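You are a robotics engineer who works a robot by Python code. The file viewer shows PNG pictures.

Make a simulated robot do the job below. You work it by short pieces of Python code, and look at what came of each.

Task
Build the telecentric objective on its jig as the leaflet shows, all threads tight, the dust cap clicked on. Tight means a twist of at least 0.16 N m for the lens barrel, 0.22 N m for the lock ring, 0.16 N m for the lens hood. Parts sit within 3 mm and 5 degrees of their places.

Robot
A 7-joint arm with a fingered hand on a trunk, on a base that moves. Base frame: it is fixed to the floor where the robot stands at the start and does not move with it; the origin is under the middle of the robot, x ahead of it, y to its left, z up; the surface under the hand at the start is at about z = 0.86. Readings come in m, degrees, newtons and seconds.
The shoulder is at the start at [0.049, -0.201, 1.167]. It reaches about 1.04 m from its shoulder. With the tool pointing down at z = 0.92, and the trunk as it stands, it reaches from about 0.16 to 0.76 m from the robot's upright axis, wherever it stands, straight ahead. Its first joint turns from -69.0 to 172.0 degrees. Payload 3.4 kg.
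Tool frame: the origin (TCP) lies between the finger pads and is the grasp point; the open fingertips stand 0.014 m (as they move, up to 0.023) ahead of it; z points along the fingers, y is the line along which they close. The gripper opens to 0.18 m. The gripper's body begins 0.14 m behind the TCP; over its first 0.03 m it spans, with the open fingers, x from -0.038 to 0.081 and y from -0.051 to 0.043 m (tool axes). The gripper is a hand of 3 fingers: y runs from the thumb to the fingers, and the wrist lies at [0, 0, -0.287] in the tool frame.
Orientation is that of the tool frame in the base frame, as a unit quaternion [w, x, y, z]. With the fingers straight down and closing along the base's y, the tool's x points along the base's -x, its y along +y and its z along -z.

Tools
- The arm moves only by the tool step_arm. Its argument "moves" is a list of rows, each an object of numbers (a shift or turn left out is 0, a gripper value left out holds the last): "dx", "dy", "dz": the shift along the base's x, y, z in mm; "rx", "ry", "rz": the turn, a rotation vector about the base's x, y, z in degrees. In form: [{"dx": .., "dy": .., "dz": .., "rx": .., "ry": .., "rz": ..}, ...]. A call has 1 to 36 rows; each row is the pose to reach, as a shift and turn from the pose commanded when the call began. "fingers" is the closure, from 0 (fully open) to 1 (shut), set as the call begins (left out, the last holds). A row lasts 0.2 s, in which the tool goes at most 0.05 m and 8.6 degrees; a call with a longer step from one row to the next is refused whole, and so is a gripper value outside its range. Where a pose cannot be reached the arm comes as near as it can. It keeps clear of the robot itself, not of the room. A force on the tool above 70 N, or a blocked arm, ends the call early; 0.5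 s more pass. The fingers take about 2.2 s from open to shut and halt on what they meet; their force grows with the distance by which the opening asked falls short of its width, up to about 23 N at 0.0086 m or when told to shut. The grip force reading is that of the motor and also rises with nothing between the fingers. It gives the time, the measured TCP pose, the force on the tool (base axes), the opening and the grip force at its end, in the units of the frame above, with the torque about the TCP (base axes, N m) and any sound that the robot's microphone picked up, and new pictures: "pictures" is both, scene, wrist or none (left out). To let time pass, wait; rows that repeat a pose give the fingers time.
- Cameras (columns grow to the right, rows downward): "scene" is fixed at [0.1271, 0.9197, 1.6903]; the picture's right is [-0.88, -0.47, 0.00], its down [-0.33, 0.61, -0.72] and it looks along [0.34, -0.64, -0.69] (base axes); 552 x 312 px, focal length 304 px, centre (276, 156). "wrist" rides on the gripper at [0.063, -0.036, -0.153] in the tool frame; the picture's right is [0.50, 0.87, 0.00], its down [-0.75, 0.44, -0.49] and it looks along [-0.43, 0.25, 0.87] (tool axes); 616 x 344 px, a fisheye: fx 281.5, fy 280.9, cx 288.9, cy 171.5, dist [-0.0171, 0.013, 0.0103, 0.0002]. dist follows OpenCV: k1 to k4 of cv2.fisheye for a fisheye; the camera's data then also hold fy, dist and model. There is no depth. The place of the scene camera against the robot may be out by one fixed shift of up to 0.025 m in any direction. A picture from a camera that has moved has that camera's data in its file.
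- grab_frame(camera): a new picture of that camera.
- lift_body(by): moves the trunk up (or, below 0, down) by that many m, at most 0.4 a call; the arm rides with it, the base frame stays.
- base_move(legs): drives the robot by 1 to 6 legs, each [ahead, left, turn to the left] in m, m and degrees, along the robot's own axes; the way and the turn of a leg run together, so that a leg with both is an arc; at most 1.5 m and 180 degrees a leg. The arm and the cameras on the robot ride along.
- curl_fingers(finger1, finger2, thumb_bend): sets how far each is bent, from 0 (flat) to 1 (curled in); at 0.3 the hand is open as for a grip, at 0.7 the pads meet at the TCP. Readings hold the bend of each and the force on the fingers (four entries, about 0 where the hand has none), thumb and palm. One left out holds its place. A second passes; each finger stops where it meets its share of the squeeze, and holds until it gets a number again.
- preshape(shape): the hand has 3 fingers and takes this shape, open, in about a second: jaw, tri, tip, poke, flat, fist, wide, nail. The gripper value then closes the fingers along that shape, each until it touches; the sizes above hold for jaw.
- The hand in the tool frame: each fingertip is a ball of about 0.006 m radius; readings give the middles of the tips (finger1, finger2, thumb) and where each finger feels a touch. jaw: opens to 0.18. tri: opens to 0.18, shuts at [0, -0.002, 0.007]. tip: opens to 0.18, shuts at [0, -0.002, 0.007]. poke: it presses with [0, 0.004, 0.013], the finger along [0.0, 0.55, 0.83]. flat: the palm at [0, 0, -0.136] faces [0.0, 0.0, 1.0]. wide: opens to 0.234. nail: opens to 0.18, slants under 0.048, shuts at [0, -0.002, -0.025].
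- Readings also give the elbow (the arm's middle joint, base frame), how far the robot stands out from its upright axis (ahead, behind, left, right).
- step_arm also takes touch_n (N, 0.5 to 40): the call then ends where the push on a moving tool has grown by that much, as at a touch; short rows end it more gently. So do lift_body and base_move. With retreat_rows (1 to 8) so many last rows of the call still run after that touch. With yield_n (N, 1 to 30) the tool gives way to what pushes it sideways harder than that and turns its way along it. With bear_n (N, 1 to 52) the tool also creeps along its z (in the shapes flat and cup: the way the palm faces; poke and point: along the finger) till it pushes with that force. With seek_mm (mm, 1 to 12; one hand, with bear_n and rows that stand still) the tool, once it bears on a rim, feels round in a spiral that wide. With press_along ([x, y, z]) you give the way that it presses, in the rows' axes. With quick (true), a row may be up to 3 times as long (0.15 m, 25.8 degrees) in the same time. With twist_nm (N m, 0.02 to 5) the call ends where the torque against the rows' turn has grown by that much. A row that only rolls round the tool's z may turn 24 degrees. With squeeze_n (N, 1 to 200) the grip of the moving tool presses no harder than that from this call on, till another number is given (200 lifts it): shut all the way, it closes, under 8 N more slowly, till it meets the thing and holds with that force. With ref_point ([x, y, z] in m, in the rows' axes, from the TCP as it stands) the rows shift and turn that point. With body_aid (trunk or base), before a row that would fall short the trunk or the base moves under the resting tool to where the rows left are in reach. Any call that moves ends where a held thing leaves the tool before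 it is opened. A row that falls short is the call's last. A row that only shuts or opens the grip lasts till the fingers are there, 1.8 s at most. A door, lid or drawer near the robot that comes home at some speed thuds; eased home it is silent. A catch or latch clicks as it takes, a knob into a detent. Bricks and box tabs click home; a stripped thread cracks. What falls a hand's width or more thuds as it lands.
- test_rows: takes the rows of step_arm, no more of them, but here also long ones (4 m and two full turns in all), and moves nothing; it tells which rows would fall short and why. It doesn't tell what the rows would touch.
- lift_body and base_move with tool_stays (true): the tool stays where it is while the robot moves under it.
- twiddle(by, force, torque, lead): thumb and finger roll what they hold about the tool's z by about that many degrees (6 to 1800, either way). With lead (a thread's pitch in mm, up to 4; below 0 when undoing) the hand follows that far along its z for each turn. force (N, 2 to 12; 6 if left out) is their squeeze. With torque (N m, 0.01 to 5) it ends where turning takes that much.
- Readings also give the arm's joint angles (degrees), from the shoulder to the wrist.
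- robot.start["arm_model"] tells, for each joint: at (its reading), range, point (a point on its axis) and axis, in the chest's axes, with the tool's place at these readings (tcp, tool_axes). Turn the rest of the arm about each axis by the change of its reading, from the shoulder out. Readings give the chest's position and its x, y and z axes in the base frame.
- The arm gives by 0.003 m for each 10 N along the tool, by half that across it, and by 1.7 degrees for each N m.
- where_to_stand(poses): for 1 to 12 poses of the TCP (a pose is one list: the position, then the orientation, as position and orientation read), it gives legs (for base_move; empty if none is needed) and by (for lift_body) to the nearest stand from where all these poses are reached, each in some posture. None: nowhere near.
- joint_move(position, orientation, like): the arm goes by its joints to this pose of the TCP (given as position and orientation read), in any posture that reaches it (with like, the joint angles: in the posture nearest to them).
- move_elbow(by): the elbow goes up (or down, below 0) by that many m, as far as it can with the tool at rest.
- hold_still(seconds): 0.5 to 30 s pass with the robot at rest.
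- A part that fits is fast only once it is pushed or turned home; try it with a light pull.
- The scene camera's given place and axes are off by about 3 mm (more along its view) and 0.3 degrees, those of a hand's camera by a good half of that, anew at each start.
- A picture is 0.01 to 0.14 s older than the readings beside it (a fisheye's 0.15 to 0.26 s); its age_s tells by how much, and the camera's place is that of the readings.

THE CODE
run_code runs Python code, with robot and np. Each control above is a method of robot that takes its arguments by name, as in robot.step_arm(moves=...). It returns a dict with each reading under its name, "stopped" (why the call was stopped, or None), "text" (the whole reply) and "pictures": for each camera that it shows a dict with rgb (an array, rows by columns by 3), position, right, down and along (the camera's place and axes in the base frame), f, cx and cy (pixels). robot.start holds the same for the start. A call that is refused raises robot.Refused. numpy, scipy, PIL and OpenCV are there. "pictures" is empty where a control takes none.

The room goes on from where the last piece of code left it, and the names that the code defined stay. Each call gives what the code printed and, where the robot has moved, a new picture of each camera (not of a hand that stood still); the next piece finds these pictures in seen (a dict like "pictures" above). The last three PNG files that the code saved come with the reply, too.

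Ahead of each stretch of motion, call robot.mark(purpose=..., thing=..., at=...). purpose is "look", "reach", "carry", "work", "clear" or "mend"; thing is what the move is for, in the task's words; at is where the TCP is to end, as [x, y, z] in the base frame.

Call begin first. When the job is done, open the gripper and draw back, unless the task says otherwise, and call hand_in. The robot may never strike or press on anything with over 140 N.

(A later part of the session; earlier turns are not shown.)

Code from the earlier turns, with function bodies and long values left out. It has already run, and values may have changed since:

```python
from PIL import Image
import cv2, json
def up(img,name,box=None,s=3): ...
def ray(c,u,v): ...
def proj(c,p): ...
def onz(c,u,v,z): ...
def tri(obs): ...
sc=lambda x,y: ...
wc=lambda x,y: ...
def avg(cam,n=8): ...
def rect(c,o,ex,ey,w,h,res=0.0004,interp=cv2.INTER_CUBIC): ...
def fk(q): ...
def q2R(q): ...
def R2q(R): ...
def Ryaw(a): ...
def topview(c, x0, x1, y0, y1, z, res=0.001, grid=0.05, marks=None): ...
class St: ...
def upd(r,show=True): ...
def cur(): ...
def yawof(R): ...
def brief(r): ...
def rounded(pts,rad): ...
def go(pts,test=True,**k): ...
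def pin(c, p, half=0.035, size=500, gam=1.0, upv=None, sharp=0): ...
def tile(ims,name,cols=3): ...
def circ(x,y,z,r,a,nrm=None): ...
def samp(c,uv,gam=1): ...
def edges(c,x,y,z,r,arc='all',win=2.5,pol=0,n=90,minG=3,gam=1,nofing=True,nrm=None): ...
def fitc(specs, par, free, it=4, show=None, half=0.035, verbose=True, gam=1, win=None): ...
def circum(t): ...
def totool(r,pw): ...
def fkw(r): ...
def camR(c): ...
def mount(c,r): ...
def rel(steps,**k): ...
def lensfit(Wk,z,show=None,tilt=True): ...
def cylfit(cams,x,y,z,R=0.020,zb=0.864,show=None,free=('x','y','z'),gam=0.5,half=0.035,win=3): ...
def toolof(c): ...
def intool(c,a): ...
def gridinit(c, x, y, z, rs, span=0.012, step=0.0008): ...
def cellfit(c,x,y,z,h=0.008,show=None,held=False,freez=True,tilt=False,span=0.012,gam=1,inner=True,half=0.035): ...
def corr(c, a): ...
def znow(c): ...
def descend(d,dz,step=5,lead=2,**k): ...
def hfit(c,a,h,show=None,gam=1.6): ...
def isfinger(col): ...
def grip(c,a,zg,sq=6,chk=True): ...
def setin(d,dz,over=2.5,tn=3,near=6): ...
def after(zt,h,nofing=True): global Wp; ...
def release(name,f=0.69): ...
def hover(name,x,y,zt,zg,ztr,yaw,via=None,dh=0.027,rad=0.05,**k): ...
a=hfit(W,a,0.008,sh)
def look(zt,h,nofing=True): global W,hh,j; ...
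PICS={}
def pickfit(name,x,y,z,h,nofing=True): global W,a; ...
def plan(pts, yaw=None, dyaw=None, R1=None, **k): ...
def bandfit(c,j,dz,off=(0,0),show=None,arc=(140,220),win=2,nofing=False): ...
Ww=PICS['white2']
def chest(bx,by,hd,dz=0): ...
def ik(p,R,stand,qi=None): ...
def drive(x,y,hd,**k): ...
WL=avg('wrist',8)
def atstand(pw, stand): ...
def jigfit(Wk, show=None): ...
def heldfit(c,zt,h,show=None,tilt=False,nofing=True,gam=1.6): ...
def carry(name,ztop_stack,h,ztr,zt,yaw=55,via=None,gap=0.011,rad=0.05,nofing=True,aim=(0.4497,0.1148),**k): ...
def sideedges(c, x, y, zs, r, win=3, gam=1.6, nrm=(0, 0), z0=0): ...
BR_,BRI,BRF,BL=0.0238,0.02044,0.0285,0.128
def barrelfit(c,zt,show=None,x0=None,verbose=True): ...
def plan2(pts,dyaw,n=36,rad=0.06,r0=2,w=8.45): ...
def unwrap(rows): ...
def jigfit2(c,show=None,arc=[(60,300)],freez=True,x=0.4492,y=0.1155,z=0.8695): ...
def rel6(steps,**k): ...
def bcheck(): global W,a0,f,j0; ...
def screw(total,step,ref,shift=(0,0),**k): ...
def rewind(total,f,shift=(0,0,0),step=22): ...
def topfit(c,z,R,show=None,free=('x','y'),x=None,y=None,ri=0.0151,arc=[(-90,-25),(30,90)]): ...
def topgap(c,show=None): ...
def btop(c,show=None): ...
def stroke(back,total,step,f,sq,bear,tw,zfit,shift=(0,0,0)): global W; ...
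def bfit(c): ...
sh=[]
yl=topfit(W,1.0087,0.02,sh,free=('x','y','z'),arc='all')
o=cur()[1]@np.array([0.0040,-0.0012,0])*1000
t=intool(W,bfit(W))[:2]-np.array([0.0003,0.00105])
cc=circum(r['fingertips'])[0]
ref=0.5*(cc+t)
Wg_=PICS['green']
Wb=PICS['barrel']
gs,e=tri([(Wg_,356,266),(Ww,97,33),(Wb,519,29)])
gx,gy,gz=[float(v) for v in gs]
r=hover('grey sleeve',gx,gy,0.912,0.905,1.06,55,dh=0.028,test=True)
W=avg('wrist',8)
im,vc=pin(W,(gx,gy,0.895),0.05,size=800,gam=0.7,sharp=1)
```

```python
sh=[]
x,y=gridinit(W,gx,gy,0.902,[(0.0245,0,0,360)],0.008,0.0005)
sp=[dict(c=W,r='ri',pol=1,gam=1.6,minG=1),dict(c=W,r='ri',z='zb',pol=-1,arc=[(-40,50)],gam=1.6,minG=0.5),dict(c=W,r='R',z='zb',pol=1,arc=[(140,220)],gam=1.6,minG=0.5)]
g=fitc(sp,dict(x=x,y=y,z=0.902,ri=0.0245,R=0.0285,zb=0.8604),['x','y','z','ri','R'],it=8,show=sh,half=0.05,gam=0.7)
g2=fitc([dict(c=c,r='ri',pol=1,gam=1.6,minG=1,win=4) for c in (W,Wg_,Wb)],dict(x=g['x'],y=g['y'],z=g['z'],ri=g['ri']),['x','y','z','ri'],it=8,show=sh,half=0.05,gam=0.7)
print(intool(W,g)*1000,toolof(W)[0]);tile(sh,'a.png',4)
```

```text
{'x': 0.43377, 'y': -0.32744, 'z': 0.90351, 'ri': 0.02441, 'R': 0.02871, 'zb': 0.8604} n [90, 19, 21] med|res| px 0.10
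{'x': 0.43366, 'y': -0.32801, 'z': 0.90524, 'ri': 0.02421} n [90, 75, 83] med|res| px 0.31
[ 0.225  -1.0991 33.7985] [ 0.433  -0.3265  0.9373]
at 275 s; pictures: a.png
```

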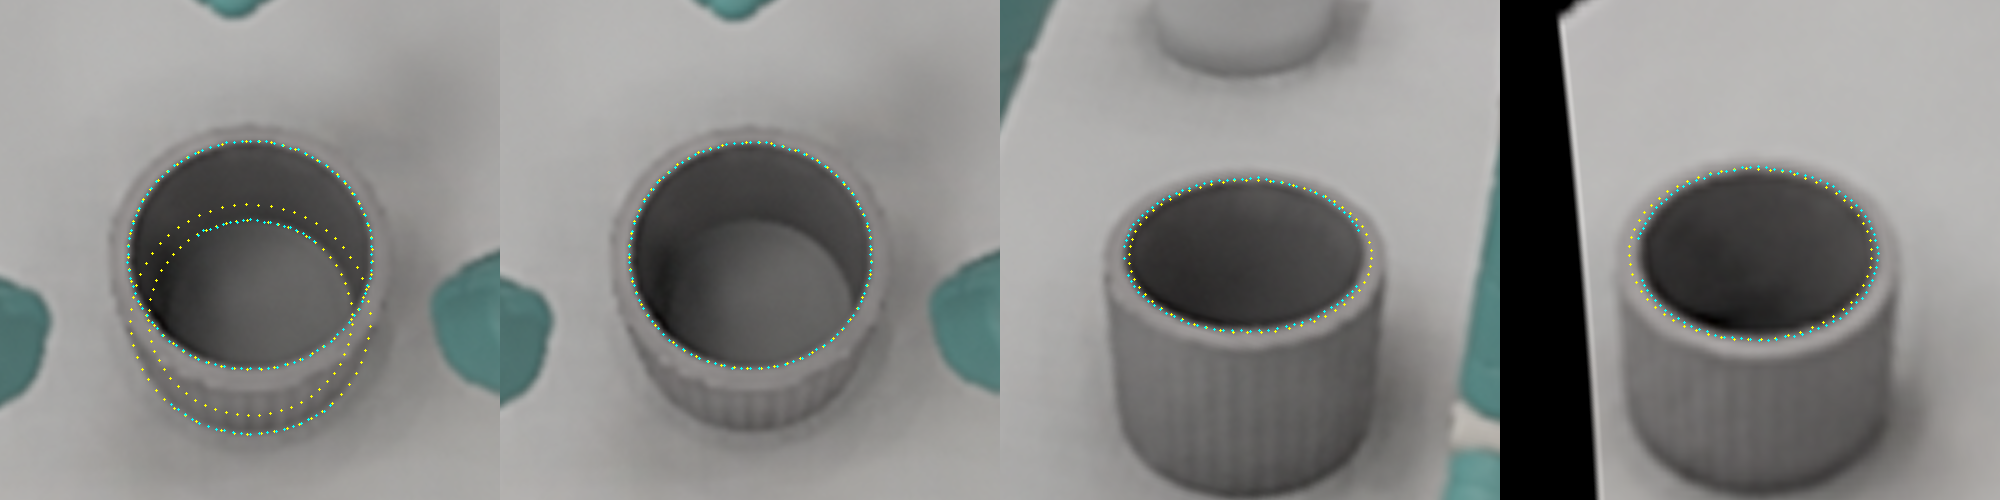

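```python
def ringfit(c,zt,ri,R=None,show=None,pol=1,span=0.007,gam=1.6,nofing=True,outer_arc=[(-90,-25),(30,90)],verbose=True):
    p,Rt=toolof(c);g=p+Rt@np.array([0,0.001,zt])
    x,y=gridinit(c,g[0],g[1],g[2],[(ri,0,0,360)]+([(R,0,-90,-25),(R,0,30,90)] if R else []),span,0.0004)
    sp=[dict(c=c,r='ri',pol=pol,gam=gam,minG=0.7,nofing=nofing,win=1.8)]+([dict(c=c,r='R',arc=outer_arc,gam=gam,minG=1,nofing=nofing,win=1.8)] if R else [])
    f=fitc(sp,dict(x=x,y=y,z=g[2],R=R or 0,ri=ri,nx=0,ny=0),['x','y'],it=6,verbose=False,show=show,gam=0.7,half=0.042)
    a=fitc(sp,f,['x','y','z'],it=4,verbose=False);b=fitc(sp,a,['x','y','z','nx','ny'],it=4,verbose=False)
    if verbose: print('ring fixed z',intool(c,f)*1000,'scale',intool(c,a)*1000,'tilt',np.degrees([b['nx'],b['ny']]).round(1),'base',np.array([f['x'],f['y'],f['z']]))
    return f
def carry2(name,t,zt,h,ztr,yaw=55,gap=0.008,ztop=1.009,aim=(0.4493,0.1153),zend=None,via=None,rad=0.05,**k):
    t=np.array(t,float);t[2]=0;o=Ryaw(yaw)@t;x,y=aim[0]-o[0],aim[1]-o[1];zhov=ztop+gap+h+zt
    robot.mark(purpose='carry',thing=name,at=[float(x),float(y),float(zend)]);p=cur()[0]
    return go([(p[0],p[1],ztr)]+(via or [])+[(x,y,max(ztr,zhov+0.015)),(x,y,zhov)],yaw=yaw,rad=rad,hold=3,**k)
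g['z']=0.9042
if grip(W,g,0.8965,sq=7):
    Wg=avg('wrist',5);ZT=toolof(Wg)[0][2]-0.9042;sh=[]
    f=ringfit(Wg,ZT,0.02435,None,sh);t=intool(Wg,f)
    r=carry2('grey sleeve',t,ZT,0.044,1.075,zend=0.925,test=False)
    W=avg('wrist',8);f=ringfit(W,ZT,0.02435,None,sh)
    j0=jigfit2(W,sh,arc=[(105,160),(200,255)],freez=False)
    print('ring - jig',(f['x']-j0['x'])*1000,(f['y']-j0['y'])*1000)
    sh.append(pin(W,(j0['x'],j0['y'],1.009),0.04,gam=0.7,sharp=1)[0]);tile(sh,'a.png',4)
```

```text
corr [ 0.724  -1.7583]
t 277.8 stop None p [ 0.4339 -0.3288  0.8977] yaw 55.1 tilt [-0.05 -0.15] F [0.7, 0.3, 0.4] T [-0.02, 0.01, 0.02] w 0.0749 g 0.0
   q [128.0, 88.3, -119.4, 119.6, -88.3, 92.3, 66.0] ff [0.1, 0.0, 0.1, 0.0, 0.0, 0.0] tips [[0.0375, 0.0222, 0.0065], [-0.0379, 0.0218, 0.0075], [0.0003, -0.0444, 0.0068]]
   | joints allow a turn about the tool's z of: [100.0, -230.0]
still there? 0.93
t 279.3 stop None p [ 0.4339 -0.3288  0.8975] yaw 55.1 tilt [-0.05 -0.15] F [0.8, 0.9, 0.3] T [0.0, -0.03, -0.03] w 0.0529 g 7.2
   q [128.0, 88.4, -119.4, 119.6, -88.3, 92.3, 66.0] ff [6.0, 5.8, 0.0, 0.0, 5.7, 0.0] tips [[0.028, 0.0157, 0.0067], [-0.0283, 0.0163, 0.0072], [0.0003, -0.0317, 0.0062]]
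   | mean force: [0.16, 0.18, -0.06]
   | touch: [[0.0245, 0.0138, 0.0075], [-0.0249, 0.014, 0.0066], [0.0003, -0.0281, 0.0075]]
   | joints allow a turn about the tool's z of: [100.0, -230.0]
ring fixed z [ 0.5619  0.6329 -6.0057] scale [ 1.0607  0.3212 -7.6169] tilt [0.  0.1] base [ 0.4324 -0.3295  0.9042]
t 284.4 stop None p [0.4486 0.1162 1.0574] yaw 55.1 tilt [ 0.11 -0.2 ] F [-0.5, -0.3, -0.7] T [0.0, -0.01, -0.02] w 0.0521 g 7.4
   q [133.6, 17.0, -106.6, 102.9, -55.3, 79.7, 112.1] ff [6.1, 6.1, 0.0, 0.0, 5.5, 0.1] tips [[0.028, 0.0157, 0.0067], [-0.0283, 0.0163, 0.0072], [0.0003, -0.0317, 0.0062]]
   | mean force: [0.35, -0.32, -0.12]
   | touch: [[0.0235, 0.0146, 0.0072], [-0.0244, 0.015, 0.007], [-0.0005, -0.0281, 0.0065]]
   | joints allow a turn about the tool's z of: [90.0, -290.0]
ring fixed z [ 0.2506  0.6748 -6.0063] scale [ 1.1369  0.4651 -7.7686] tilt [-0.2  0.2] base [0.4486 0.1166 1.0626]
{'x': 0.44929, 'y': 0.11586, 'z': 0.8695, 'R': 0.055} n [28] med|res| px 0.09
ring - jig -0.7282648397410885 0.698825910659423
at 284 s; pictures: scene, wrist, a.png
```

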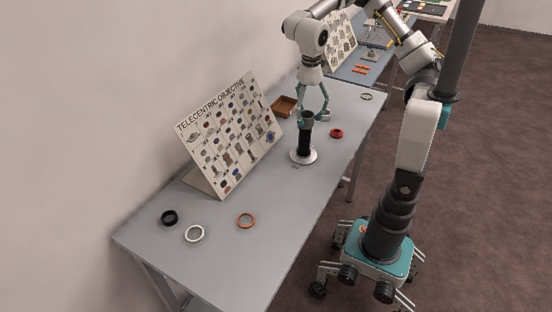

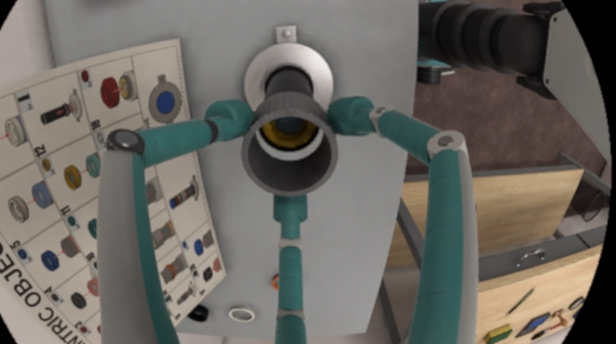

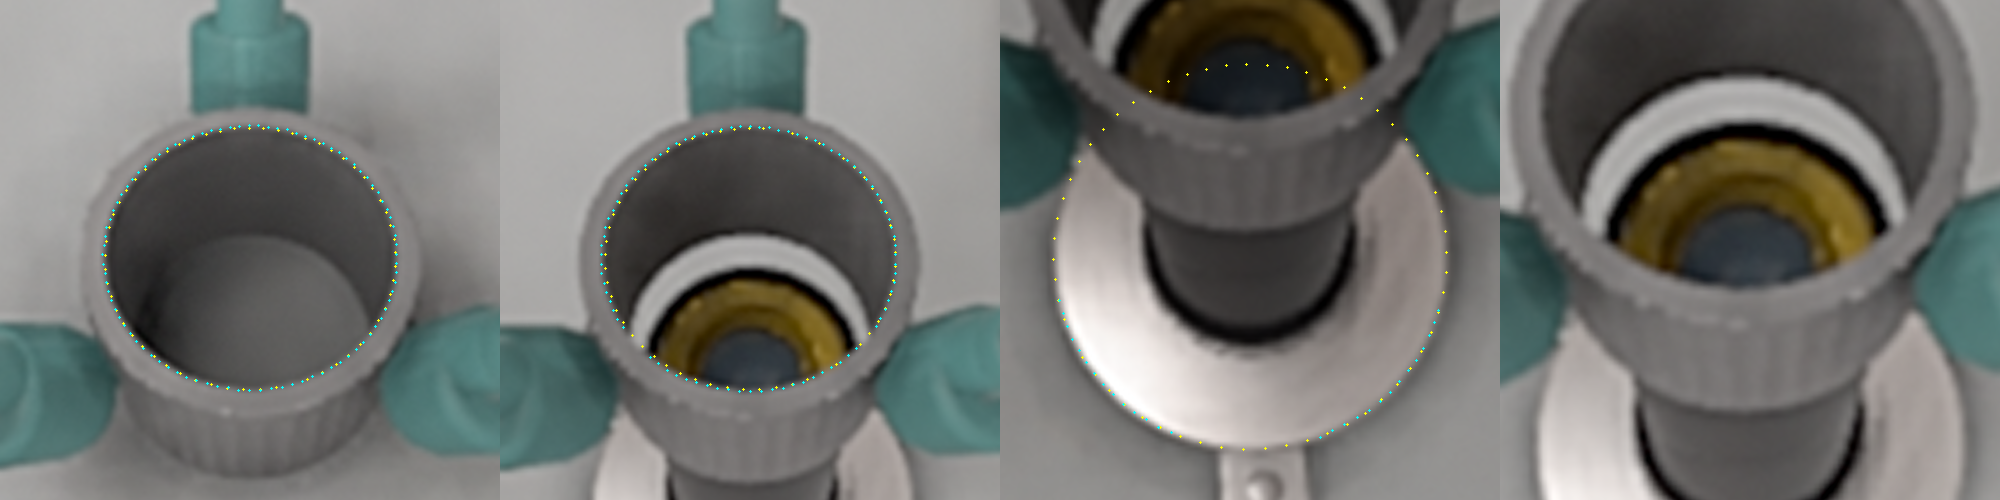

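```python
sh=[]
sb=fitc([dict(c=W,r='ri',pol=-1,arc=[(-60,60)],gam=1.6,minG=1),dict(c=W,r='R',arc=[(150,210)],gam=1.6,minG=0.5,win=1.5)],dict(x=f['x'],y=f['y'],z=f['z']-0.044,ri=0.0244,R=0.0287),['x','y','z'],it=6,show=sh,gam=0.7)
def rimfit(c,j,show=None,arc=[(-60,60)],z=1.009):
    return fitc([dict(c=c,r='R',pol=1,arc=arc,gam=1.6,minG=1)],dict(x=j['x'],y=j['y'],z=z,R=BR_),['x','y'],it=6,show=show,gam=0.7)
bt=rimfit(W,j0,sh);jz=jigfit2(W,None,arc=[(105,160),(200,255)])
print('barrel rim - sleeve foot',(bt['x']-sb['x'])*1000,(bt['y']-sb['y'])*1000,'gap',(sb['z']-1.009)*1000)
tile(sh,'a.png',2)
```

```text
{'x': 0.44832, 'y': 0.116, 'z': 1.02078, 'ri': 0.0244, 'R': 0.0287} n [31, 16] med|res| px 0.09
{'x': 0.44885, 'y': 0.11524, 'z': 1.009, 'R': 0.0238} n [31] med|res| px 0.01
{'x': 0.44929, 'y': 0.11582, 'z': 0.86814, 'R': 0.055} n [28] med|res| px 0.08
barrel rim - sleeve foot 0.5273443436211167 -0.7655689910308489 gap 11.780920503432046
at 284 s; pictures: a.png
```

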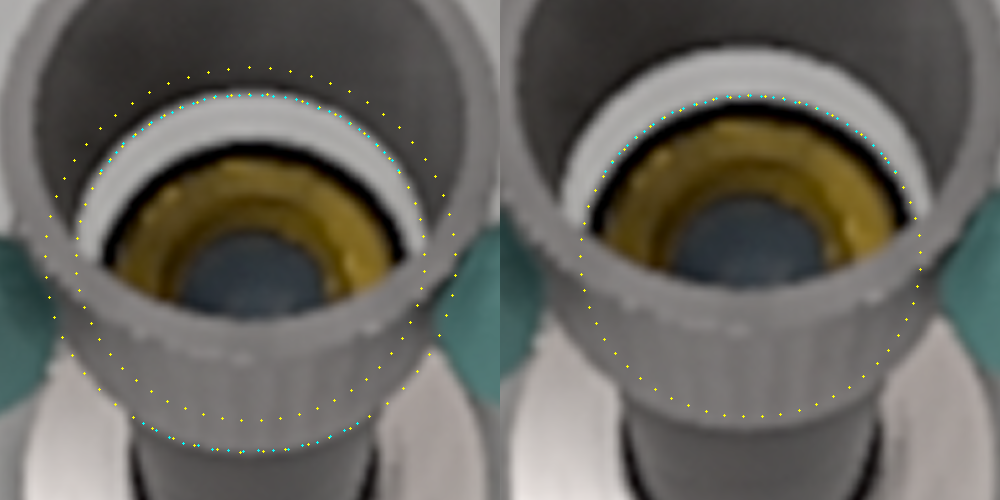

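```python
def slide(d,gap,travel,tn=5,over=4,drift=(0,0)):
    zs=[];z=0
    while z<travel+over-1e-6:
        if z<gap-5: s=4
        elif z<gap+4: s=1.8
        elif z<travel-8: s=min(5,travel-8-z+1.5)
        else: s=2
        z=min(z+s,travel+over);zs.append(z)
    out=None
    while zs:
        part,zs=zs[:36],zs[36:]
        base=0 if out is None else done
        out=rel([((d[0]*min(1,(i+1)/2) if base==0 else 0)+drift[0]*max(0,z-max(gap,base))/travel,(d[1]*min(1,(i+1)/2) if base==0 else 0)+drift[1]*max(0,z-max(gap,base))/travel,-(z-base)) for i,z in enumerate(part)],touch_n=tn);done=part[-1]
        if out['stopped']: break
    return out
r=slide((0.6,-0.1),12.5,133,drift=(0,0.5))
W=avg('wrist',6);sh=[];f=ringfit(W,ZT,0.02435,None,sh)
S5=avg('scene',6);sh.append(pin(S5,(0.441,0.102,0.94),0.09,gam=0.7,sharp=0.3)[0]);tile(sh,'a.png',2)
```

```text
t 291.5 stop stopped in row 33: the force on the tool changed by as much as was asked; the commanded pose now lies on the row's line, as far along as the tool got p [0.4493 0.116  0.93  ] yaw 55.1 tilt [-0.05 -0.15] F [-0.4, -0.3, 1.1] T [0.0, 0.03, 0.0] w 0.0521 g 7.0
   q [125.5, 14.1, -114.5, 108.0, -65.8, 67.6, 117.6] ff [7.0, 6.8, 0.0, 0.0, 5.8, 0.0] tips [[0.028, 0.0157, 0.0067], [-0.0283, 0.0163, 0.0072], [0.0003, -0.0317, 0.0062]]
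   | touch: [[0.024, 0.015, 0.0069], [-0.025, 0.0135, 0.0075], [-0.0002, -0.028, 0.0073]]
   | joints allow a turn about the tool's z of: [80.0, -290.0]
   | stopped in row 33: the force on the tool changed by as much as was asked; the commanded pose now lies on the row's line, as far along as the tool got
ring fixed z [ 0.6537  0.9939 -6.0051] scale [ 1.5456  0.3457 -9.5882] tilt [4.4 1.6] base [0.4479 0.1172 0.9339]
at 291 s; pictures: scene, wrist, a.png
```

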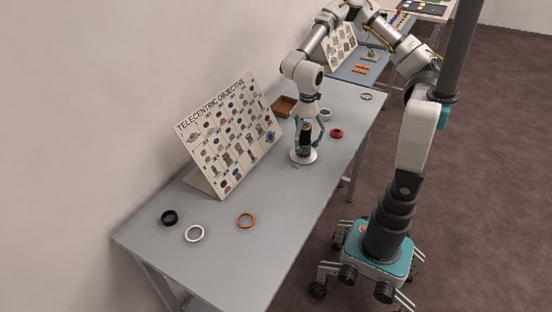

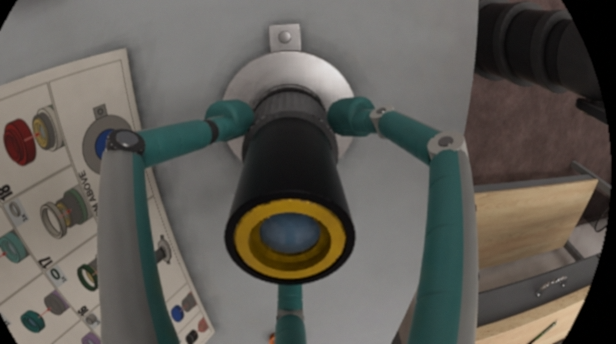

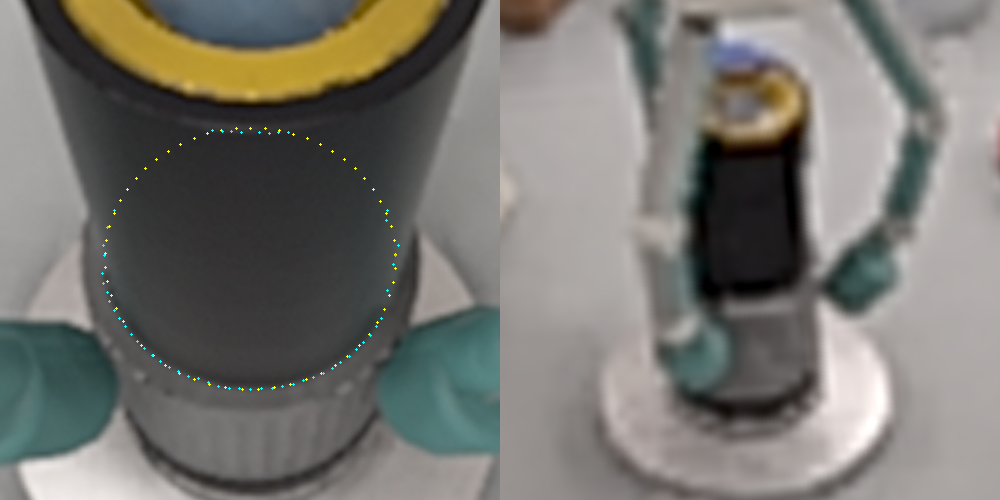

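```python
Wpu=PICS['purple']
print('whitering',onz(Wpu,151,22,0.868),'hood',onz(Wpu,36,24,0.885),tri([(Wpu,36,24),(WL,101,118)]))
print('greenring',onz(Wg_,402,110,0.867),onz(PICS['grey'],385,-2,0.867))
PT=dict(orange=(0.4843,0.4853,0.875),silver=(0.464,-0.160,0.89),greenring=(0.345,-0.417,0.875),whitering=(0.595,0.598,0.875),redring=(0.375,-0.07,0.877),hood=(0.70,0.592,0.88),cap=(0.523,-0.058,0.876),jig=(0.449,0.115,0.94),jigH=(0.449,0.115,1.1))
for stand in [(0.05,0.20,5),(0.06,0.18,10),(0.08,0.34,8),(0.06,0.35,12),(0.10,0.35,5)]:
    print(stand)
    for n,p in PT.items(): print('  ',n,*ik(p,Ryaw(55+stand[2]),stand))
```

```text
whitering [0.5976 0.6022 0.868 ] hood [0.6977 0.5962 0.885 ] (array([0.7075, 0.5955, 0.8753]), [0.001, 0.001])
greenring [ 0.3474 -0.4227  0.867 ] [ 0.3487 -0.422   0.867 ]
(0.05, 0.2, 5)
   orange [ 99.  -9. -95.  70. -85.  86. 114.] 0.0
   silver [102.  90. -95. 117. -89.  92.  62.] 0.0
   greenring [106. 119. -95.  99. -94.  95.  15.] 0.0
   whitering [ 95. -23. -90.  35. -90.  84.  93.] 40.2
   redring [100.  89. -95. 137. -90.  90.  83.] 0.0
   hood [ 95. -23. -91.  22. -89.  80.  80.] 71.5
   cap [ 99.  72. -95. 112. -89.  88.  76.] 0.0
   jig [108.  49. -95. 123. -80.  89. 108.] 0.0
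   jigH [128.  46. -95. 113. -62.  98. 103.] 0.0
(0.06, 0.18, 10)
   orange [ 99.  -6. -95.  72. -85.  86. 113.] 0.0
   silver [103.  98. -95. 123. -90.  93.  60.] 0.0
   greenring [113. 129. -95. 104. -99. 101.  10.] 0.0
   whitering [ 95. -23. -90.  30. -90.  86.  88.] 29.0
   redring [100.  94. -95. 142. -90.  90.  83.] 0.0
   hood [ 95. -23. -91.  17. -88.  81.  75.] 60.3
   cap [ 99.  78. -95. 118. -90.  89.  75.] 0.0
   jig [109.  52. -95. 126. -80.  90. 109.] 0.0
   jigH [130.  49. -95. 117. -61.  99. 104.] 0.0
(0.08, 0.34, 8)
   orange [ 99.  15. -95. 101. -87.  85. 121.] 0.0
   silver [105. 109. -95. 108. -92.  95.  34.] 0.0
   greenring [ 126.  121.  -95.   74. -111.  105.  -14.] 0.0
   whitering [ 98.  -2. -95.  64. -85.  87. 101.] 0.0
   redring [103. 119. -95. 131. -92.  94.  47.] 0.0
   hood [ 97.  -8. -95.  38. -85.  88.  81.] 0.0
   cap [100.  95. -95. 111. -90.  90.  51.] 0.0
   jig [110.  80. -95. 132. -82.  95.  87.] 0.0
   jigH [133.  73. -95. 122. -63. 110.  88.] 0.0
(0.06, 0.35, 12)
   orange [ 99.  21. -95. 102. -87.  86. 116.] 0.0
   silver [107. 113. -95. 105. -93.  96.  27.] 0.0
   greenring [ 134.  123.  -92.   70. -121.  111.  -23.] 0.0
   whitering [ 98.   4. -95.  66. -86.  87.  97.] 0.0
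   redring [104. 123. -95. 128. -92.  95.  40.] 0.0
   hood [ 97.  -2. -95.  40. -85.  88.  77.] 0.0
   cap [101.  99. -95. 108. -91.  90.  44.] 0.0
   jig [111.  86. -95. 131. -83.  97.  80.] 0.0
   jigH [134.  78. -95. 120. -65. 113.  82.] 0.0
(0.1, 0.35, 5)
   orange [100.  12. -95. 103. -87.  85. 126.] 0.0
   silver [105. 108. -95. 108. -91.  95.  35.] 0.0
   greenring [ 116.  118.  -95.   72. -103.  100.  -11.] 0.0
   whitering [ 98.  -4. -95.  67. -85.  86. 106.] 0.0
   redring [103. 118. -95. 131. -92.  93.  48.] 0.0
   hood [ 98.  -9. -95.  43. -85.  88.  87.] 0.0
   cap [100.  94. -95. 112. -90.  90.  53.] 0.0
   jig [111.  79. -95. 134. -81.  95.  90.] 0.0
   jigH [134.  72. -95. 123. -62. 109.  90.] 0.0
at 291 s; pictures: none, as the robot has not moved
```

```python
ims=[]
for c,p in ((PICS['teal'],(0.4843,0.4853,0.864)),(PICS['black2'],(0.4843,0.4853,0.864)),(WL,(0.4843,0.4853,0.864)),(Wpu,(0.5976,0.602,0.864)),(Wg_,(0.348,-0.4225,0.864)),(Wpu,(0.7075,0.5955,0.87)),(Ww,(0.375,-0.07,0.87)),(Wb,(0.464,-0.16,0.88))):
    im,vc=pin(c,p,0.04,gam=0.7,sharp=1)
    for z,col in ((0.8604,(0,255,255)),(0.8684,(255,255,0))):
        for u in proj(vc,circ(p[0],p[1],z,0.0285,np.linspace(0,6.283,24))): cv2.circle(im,(int(u[0]),int(u[1])),1,col,-1)
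    d=np.array(p)-c['position'];print('view from vertical',np.degrees(np.arctan2(np.hypot(d[0],d[1]),-d[2])).round(0))
    ims.append(im)
tile(ims,'a.png',4)
```

```text
view from vertical 57.0
view from vertical 58.0
view from vertical 1.0
view from vertical 27.0
view from vertical 27.0
view from vertical 48.0
view from vertical 51.0
view from vertical 53.0
at 291 s; pictures: a.png
```

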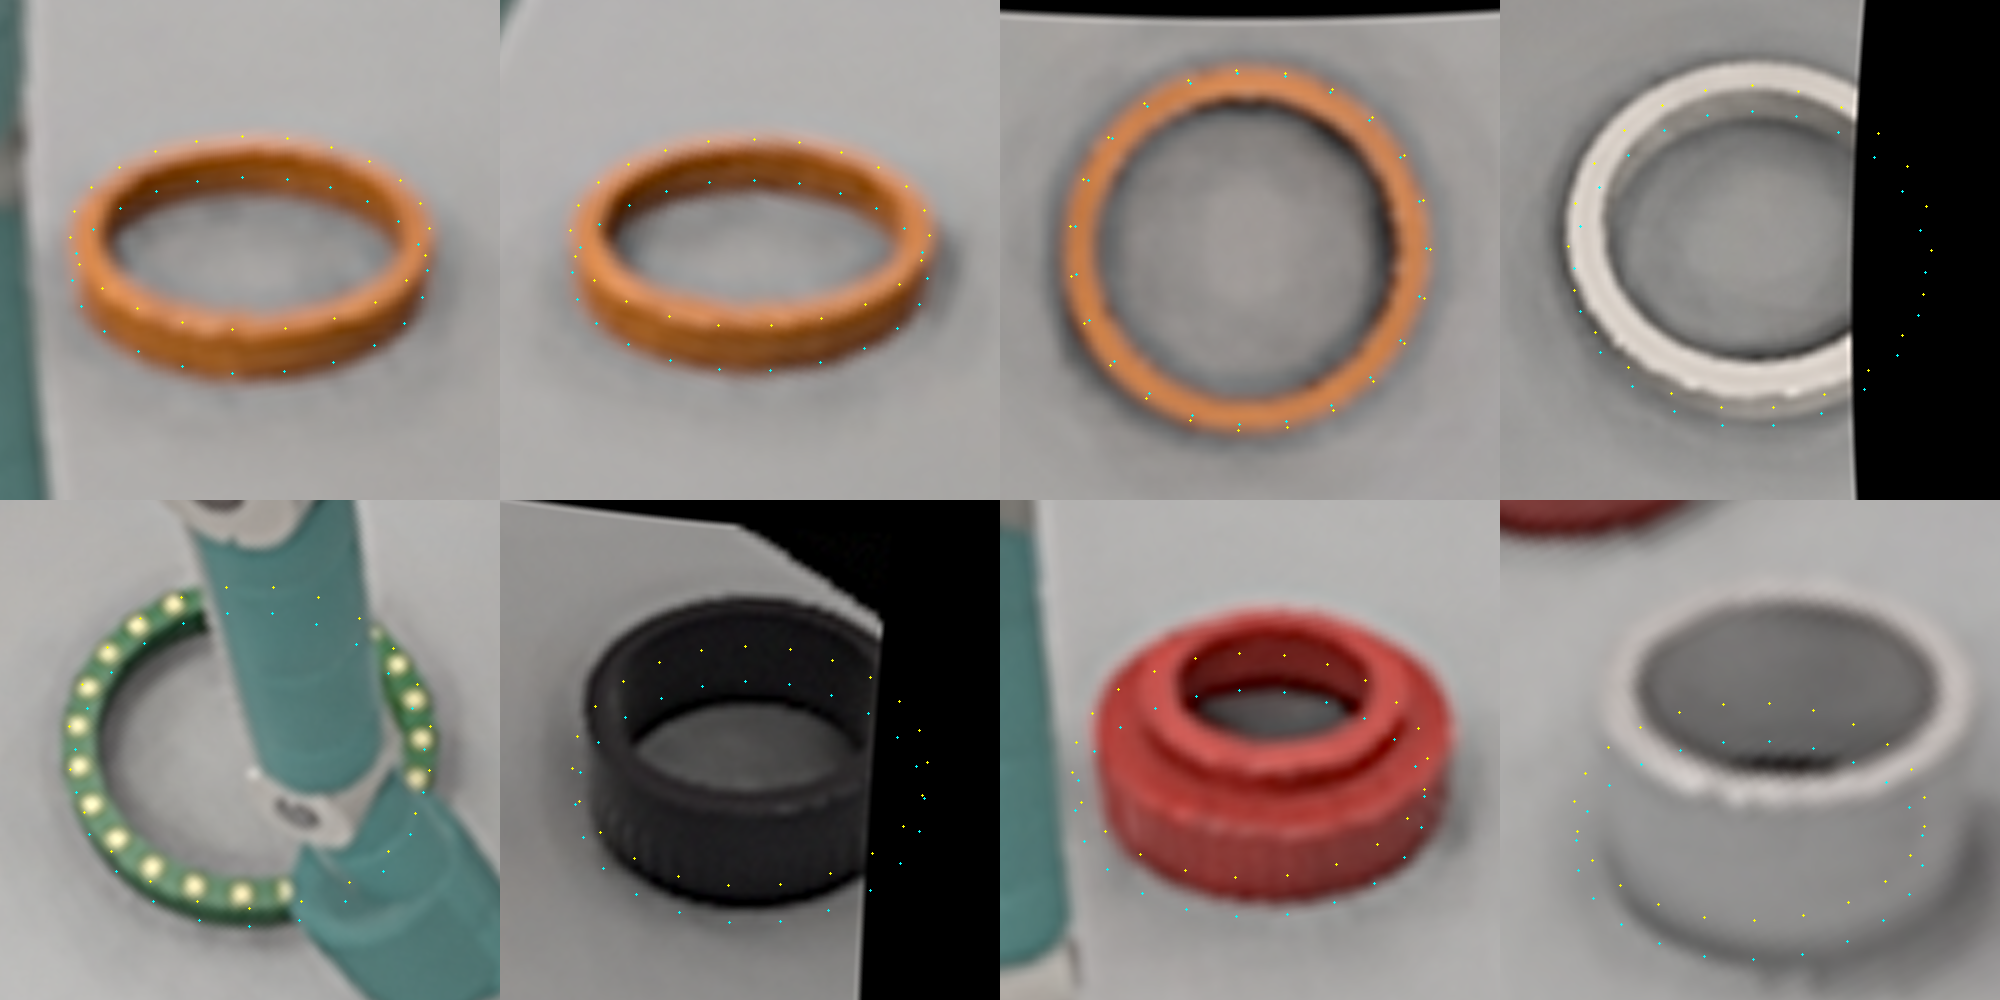

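```python
release('grey sleeve',0.585)
p=cur()[0]
r=go([(p[0],p[1],1.05)],test=False,v=0.04)
robot.mark(purpose='reach',thing='orange ring',at=[0.4843,0.4853,0.875])
r=drive(0.085,0.338,7)
r=go([(0.4843,0.4853,0.98),(0.4843,0.4853,0.897)],yaw=60,rad=0.06,hold=3)
def ringpick(name,x,y,z,R=0.0285,ri=0.0246,nofing=True,poli=1):
    global W,a
    W=avg('wrist',8);PICS[name]=W;sh=[]
    x,y=gridinit(W,x,y,z,[(R,0,-85,85),(ri,0,0,360)],0.012,0.0006)
    sp=[dict(c=W,r='R',arc='far',gam=1.6,minG=1,nofing=nofing,win=1.8),dict(c=W,r='ri',pol=poli,gam=1.6,minG=0.5,nofing=nofing,win=1.8)]
    a=fitc(sp,dict(x=x,y=y,z=z,R=R,ri=ri),['x','y','R','ri'],it=6,show=sh,half=0.042)
    print(intool(W,a)*1000,toolof(W)[0])
    sh.append(pin(W,(a['x'],a['y'],a['z']),0.042,sharp=1)[0]);tile(sh,'a.png',2)
ringpick('orange',0.4843,0.4853,0.8686,poli=0)
```

```text
t 294.2 stop None p [0.4514 0.115  1.0516] yaw 55.0 tilt [0.1  0.05] F [-0.3, -0.8, 0.7] T [0.01, 0.03, -0.02] w 0.0743 g 0.0
   q [133.2, 17.2, -106.5, 103.1, -55.9, 79.5, 112.3] ff [0.1, 0.0, 0.0, 0.0, 0.0, 0.1] tips [[0.0375, 0.0221, 0.0071], [-0.0375, 0.0219, 0.007], [0.0, -0.0427, 0.007]]
   | joints allow a turn about the tool's z of: [90.0, -290.0]
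t 296.3 stop None p [0.4735 0.4425 1.0509] yaw 61.6 tilt [0.14 0.22] F [0.2, 0.1, -0.2] T [0.01, -0.01, 0.01] w 0.0743 g 0.2
   q [133.2, 17.7, -106.6, 103.5, -56.0, 79.4, 112.2] ff [0.0, 0.0, 0.0, 0.0, 0.0, 0.0] tips [[0.0375, 0.0221, 0.0071], [-0.0375, 0.0219, 0.007], [0.0, -0.0427, 0.007]]
[0.0844, 0.3352, 6.5] [0.507, 0.264, 0.257, 0.36] [0.1202, 0.3373, 1.1663]
test(9 rows): every row is in reach
fingertips at the last pose, as now bent (base frame): [[0.446, 0.465, 0.89], [0.484, 0.53, 0.89], [0.522, 0.466, 0.89]]
t 298.2 stop None p [0.4846 0.4874 0.8948] yaw 60.0 tilt [0.2  0.11] F [0.6, 0.2, 0.6] T [0.02, 0.04, 0.03] w 0.0743 g 0.0
   q [121.1, 7.9, -115.1, 101.4, -67.7, 66.0, 119.6] ff [0.1, 0.0, 0.0, 0.0, 0.0, 0.1] tips [[0.0375, 0.0221, 0.0071], [-0.0375, 0.0219, 0.007], [0.0, -0.0427, 0.007]]
   | mean force: [-0.11, 0.49, -0.12]
   | joints allow a turn about the tool's z of: [80.0, -290.0]
{'x': 0.48661, 'y': 0.48434, 'z': 0.8686, 'R': 0.02823, 'ri': 0.02439} n [43, 90] med|res| px 0.10
[ 2.2881 -2.5876 25.9116] [0.4855 0.4876 0.8945]
at 298 s; pictures: scene, wrist, a.png
```

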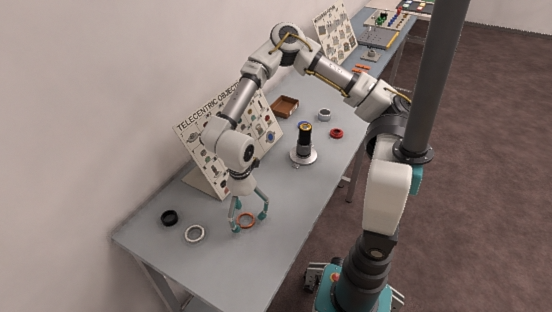

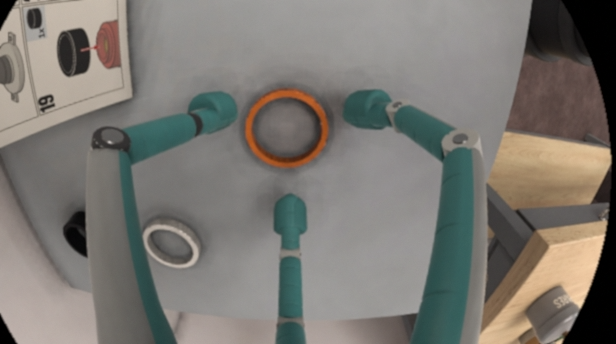

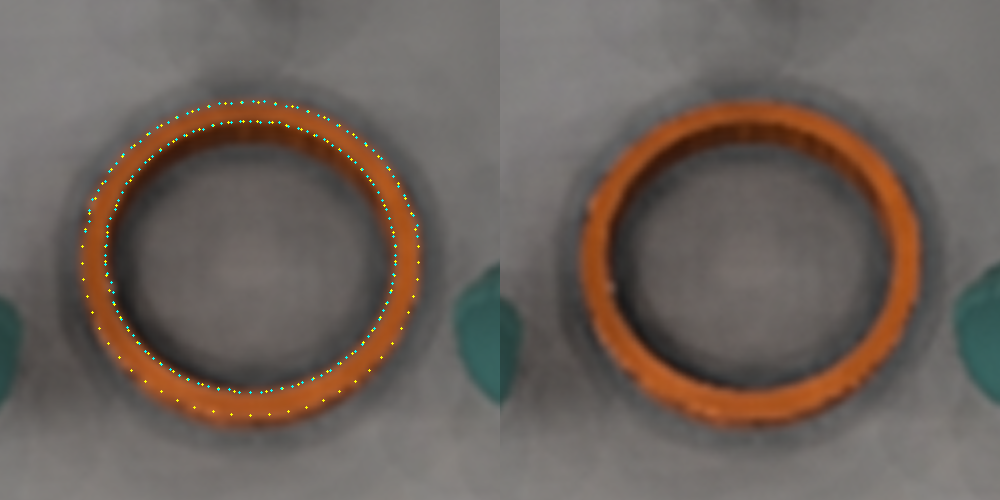

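```python
ok=grip(W,a,0.8738,sq=8)
Wg=avg('wrist',6);ZT=toolof(Wg)[0][2]-0.8684;sh=[]
f=ringfit(Wg,ZT,0.0245,0.0284,sh,pol=0);t=intool(Wg,f);tile(sh,'a.png',1)
```

```text
corr [ 1.1415 -4.2151]
t 299.9 stop None p [0.486  0.4839 0.8753] yaw 60.0 tilt [0.2  0.11] F [0.5, 0.6, 0.0] T [-0.01, 0.01, -0.02] w 0.0743 g 0.0
   q [119.9, 7.6, -117.2, 101.5, -69.0, 63.8, 119.8] ff [0.0, 0.0, 0.0, 0.0, 0.0, 0.0] tips [[0.0375, 0.0221, 0.0071], [-0.0375, 0.0219, 0.007], [0.0, -0.0427, 0.007]]
   | joints allow a turn about the tool's z of: [80.0, -290.0]
still there? 0.80
t 301.4 stop None p [0.4862 0.4839 0.8754] yaw 60.0 tilt [0.2  0.11] F [0.8, 0.5, 1.4] T [0.01, -0.03, 0.05] w 0.0533 g 8.4
   q [119.9, 7.6, -117.2, 101.6, -69.1, 63.8, 119.8] ff [7.7, 7.4, 0.0, 0.0, 7.2, 0.1] tips [[0.0272, 0.0163, 0.007], [-0.0288, 0.0153, 0.0071], [0.0007, -0.0317, 0.0058]]
   | mean force: [0.17, 0.15, 0.02]
   | touch: [[0.0231, 0.0152, 0.0071], [-0.0252, 0.015, 0.0066], [0.0003, -0.0284, 0.0057]]
   | joints allow a turn about the tool's z of: [80.0, -290.0]
ring fixed z [-0.2265  1.0458  7.3568] scale [0.3298 0.6934 6.1592] tilt [-0.1 -0.4] base [0.4848 0.4832 0.8684]
at 301 s; pictures: scene, wrist, a.png
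```

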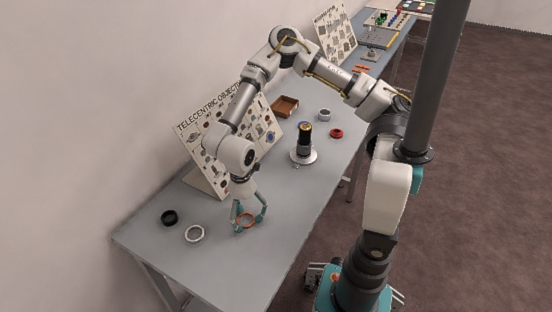

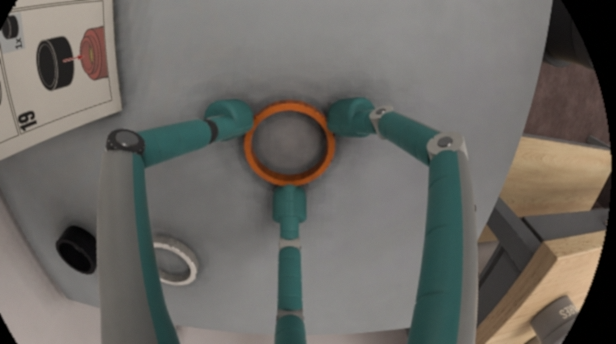

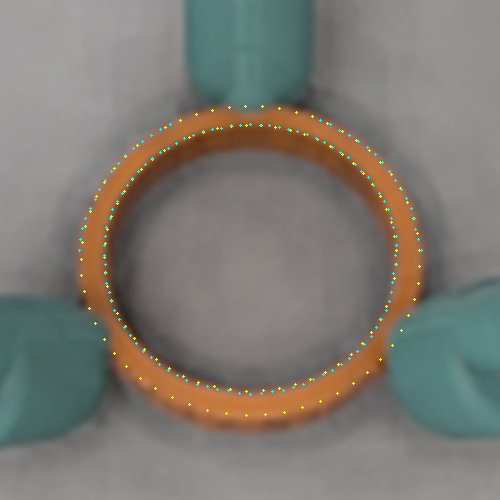

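```python
r=rel([(0,0,0),(0,0,-0.8),(0,0,-1.6),(0,0,-2.3)],fingers=0.66,touch_n=3)
r=upd(robot.step_arm(moves=[{}],fingers=1.0,squeeze_n=8))
Wg=avg('wrist',6);ZT=toolof(Wg)[0][2]-0.8684;sh=[]
f=ringfit(Wg,ZT,0.0245,0.0284,sh,pol=0);t=intool(Wg,f);tile(sh,'a.png',1)
```

```text
t 303.4 stop None p [0.4865 0.484  0.8738] yaw 60.0 tilt [0.2  0.11] F [0.5, 0.8, 0.5] T [0.05, 0.03, 0.01] w 0.061 g 0.0
   q [119.8, 7.6, -117.2, 101.5, -69.1, 63.7, 119.7] ff [0.7, 0.6, 0.0, 0.1, 0.0, 0.1] tips [[0.0312, 0.0193, 0.0077], [-0.0316, 0.0179, 0.0064], [0.0001, -0.0372, 0.0075]]
   | touch: [[0.0325, 0.0185, 0.0147], [-0.032, 0.019, 0.0137], -]
   | joints allow a turn about the tool's z of: [80.0, -290.0]
t 304.5 stop None p [0.4866 0.4839 0.8737] yaw 60.0 tilt [0. 0.] F [-1.3, -0.1, 2.0] T [-0.05, 0.08, 0.01] w 0.0521 g 8.1
   q [119.7, 7.6, -117.2, 101.4, -69.1, 63.8, 119.6] ff [8.9, 7.3, 0.1, 0.0, 7.2, 0.0] tips [[0.0289, 0.0162, 0.0073], [-0.0282, 0.0163, 0.0062], [-0.0001, -0.0314, 0.0068]]
   | mean force: [-0.35, -0.08, 1.92]
   | touch: [[0.0254, 0.0148, 0.0081], [-0.025, 0.0151, 0.0072], [0.0004, -0.0267, 0.0068]]
   | joints allow a turn about the tool's z of: [80.0, -290.0]
ring fixed z [0.8679 1.7336 5.4377] scale [1.006  1.6505 5.1001] tilt [-0.4  0. ] base [0.4853 0.4835 0.8684]
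at 305 s; pictures: scene, wrist, a.png
```

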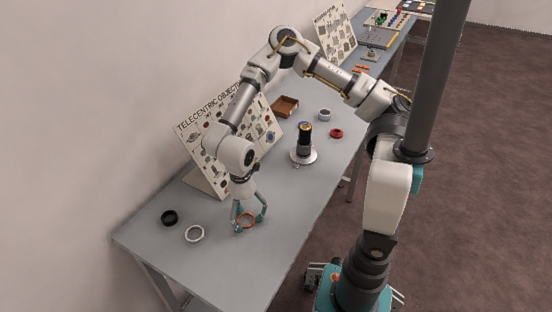

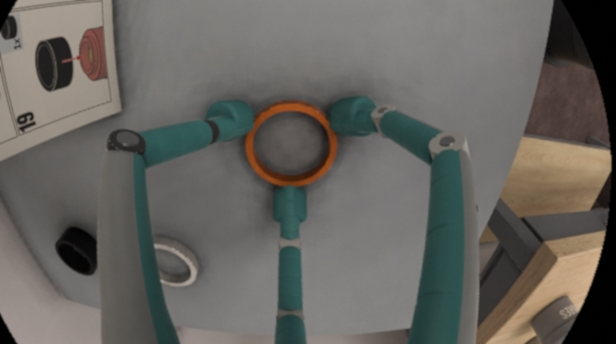

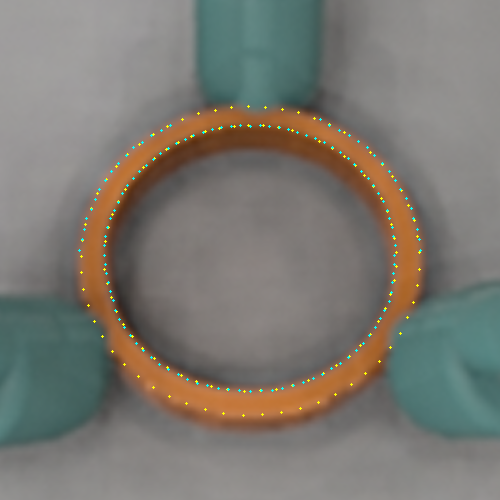

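```python
def overbarrel(zt,ri,R,pol=0,nofing=True,arc=[(-55,55)]):
    global W,f,bt,jz
    W=avg('wrist',8);sh=[]
    f=ringfit(W,zt,ri,R,sh,pol=pol,nofing=nofing)
    jz=jigfit2(W,sh,arc=[(105,160),(200,255)])
    dzc=float(np.clip(jz['z']-0.8695,-0.002,0.002))*0.7
    yl=topfit(W,1.0087+dzc,0.02,None,x=jz['x'],y=jz['y'],arc=[(-60,60)])
    bt=rimfit(W,jz,sh,arc=arc,z=1.009+dzc)
    for n,o in (('jig',jz),('rim',bt),('yellow',yl)): print(n,'- ring',round((o['x']-f['x'])*1000,2),round((o['y']-f['y'])*1000,2))
    print('ring top over barrel',(f['z']-1.009-dzc)*1000)
    sh.append(pin(W,(jz['x'],jz['y'],1.012),0.04,gam=0.7,sharp=1)[0]);tile(sh,'a.png',4)
r=carry2('orange ring',t,ZT,0.008,1.06,zend=0.948,gap=0.009,test=True)
overbarrel(ZT,0.0245,0.0284)
```

```text
test(23 rows): every row is in reach
fingertips at the last pose, as now bent (base frame): [[0.421, 0.101, 1.024], [0.453, 0.146, 1.024], [0.476, 0.096, 1.024]]
t 309.3 stop None p [0.4502 0.115  1.0318] yaw 54.9 tilt [ 0.05 -0.1 ] F [0.5, 1.1, 0.2] T [0.01, 0.02, 0.03] w 0.0526 g 8.2
   q [140.1, 72.9, -112.2, 127.8, -67.9, 98.9, 95.6] ff [8.1, 7.5, 0.1, 0.0, 5.9, 0.1] tips [[0.0277, 0.0166, 0.0065], [-0.0282, 0.0173, 0.0066], [-0.0001, -0.0314, 0.0068]]
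   | mean force: [-0.13, 0.03, -0.13]
   | touch: [[0.0246, 0.0152, 0.0072], [-0.0241, 0.0162, 0.0065], [-0.0004, -0.0272, 0.0072]]
   | joints allow a turn about the tool's z of: [80.0, -270.0]
ring fixed z [0.69   2.1887 5.4398] scale [1.286  1.8714 4.2472] tilt [-0.9  0.4] base [0.4486 0.1148 1.0265]
{'x': 0.44877, 'y': 0.11621, 'z': 0.86814, 'R': 0.055} n [28] med|res| px 0.09
{'x': 0.44814, 'y': 0.12047, 'z': 1.00775, 'R': 0.02, 'ri': 0.0151} n [25, 22] med|res| px 0.33
{'x': 0.4485, 'y': 0.11629, 'z': 1.00805, 'R': 0.0238} n [28] med|res| px 0.08
jig - ring 0.19 1.38
rim - ring -0.08 1.46
yellow - ring -0.44 5.64
ring top over barrel 18.487285351766822
at 309 s; pictures: scene, wrist, a.png
```

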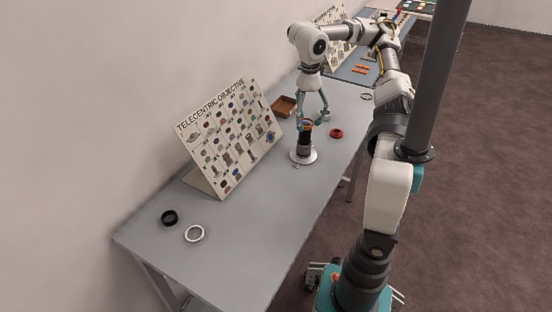

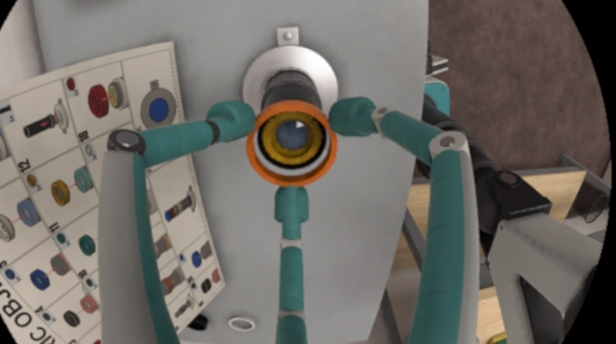

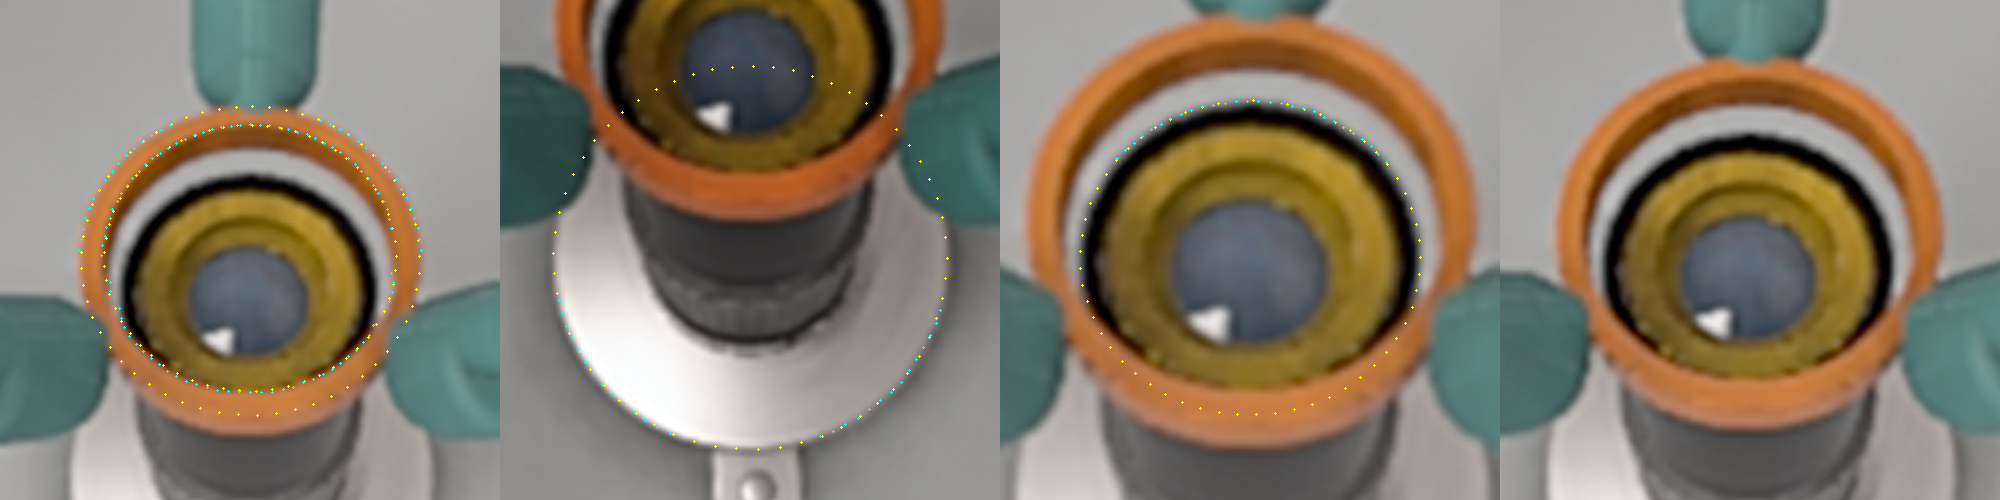

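```python
r=slide((0.05,1.5),10.5,84.5,tn=4)
W=avg('wrist',6);print(toolof(W)[0]);sh=[pin(W,(0.449,0.115,0.94),0.045,gam=0.7,sharp=1)[0]]
S5=avg('scene',6);sh.append(pin(S5,(0.441,0.102,0.94),0.09,gam=0.7,sharp=0.3)[0]);tile(sh,'a.png',2)
```

```text
t 314.6 stop stopped in row 24: the force on the tool changed by as much as was asked; the commanded pose now lies on the row's line, as far along as the tool got p [0.4507 0.1155 0.9492] yaw 54.9 tilt [ 0.05 -0.1 ] F [1.0, 0.8, 0.5] T [0.06, 0.0, 0.0] w 0.052 g 7.9
   q [132.7, 75.2, -117.5, 132.4, -77.9, 90.6, 96.6] ff [7.8, 7.7, 0.0, 0.0, 5.2, 0.0] tips [[0.0277, 0.0166, 0.0065], [-0.0282, 0.0173, 0.0066], [-0.0001, -0.0314, 0.0068]]
   | touch: [[0.0242, 0.0149, 0.0065], [-0.0243, 0.0157, 0.0067], [0.0006, -0.0271, 0.0072]]
   | joints allow a turn about the tool's z of: [70.0, -260.0]
   | stopped in row 24: the force on the tool changed by as much as was asked; the commanded pose now lies on the row's line, as far along as the tool got
[0.4498 0.1159 0.9501]
at 315 s; pictures: scene, wrist, a.png
```

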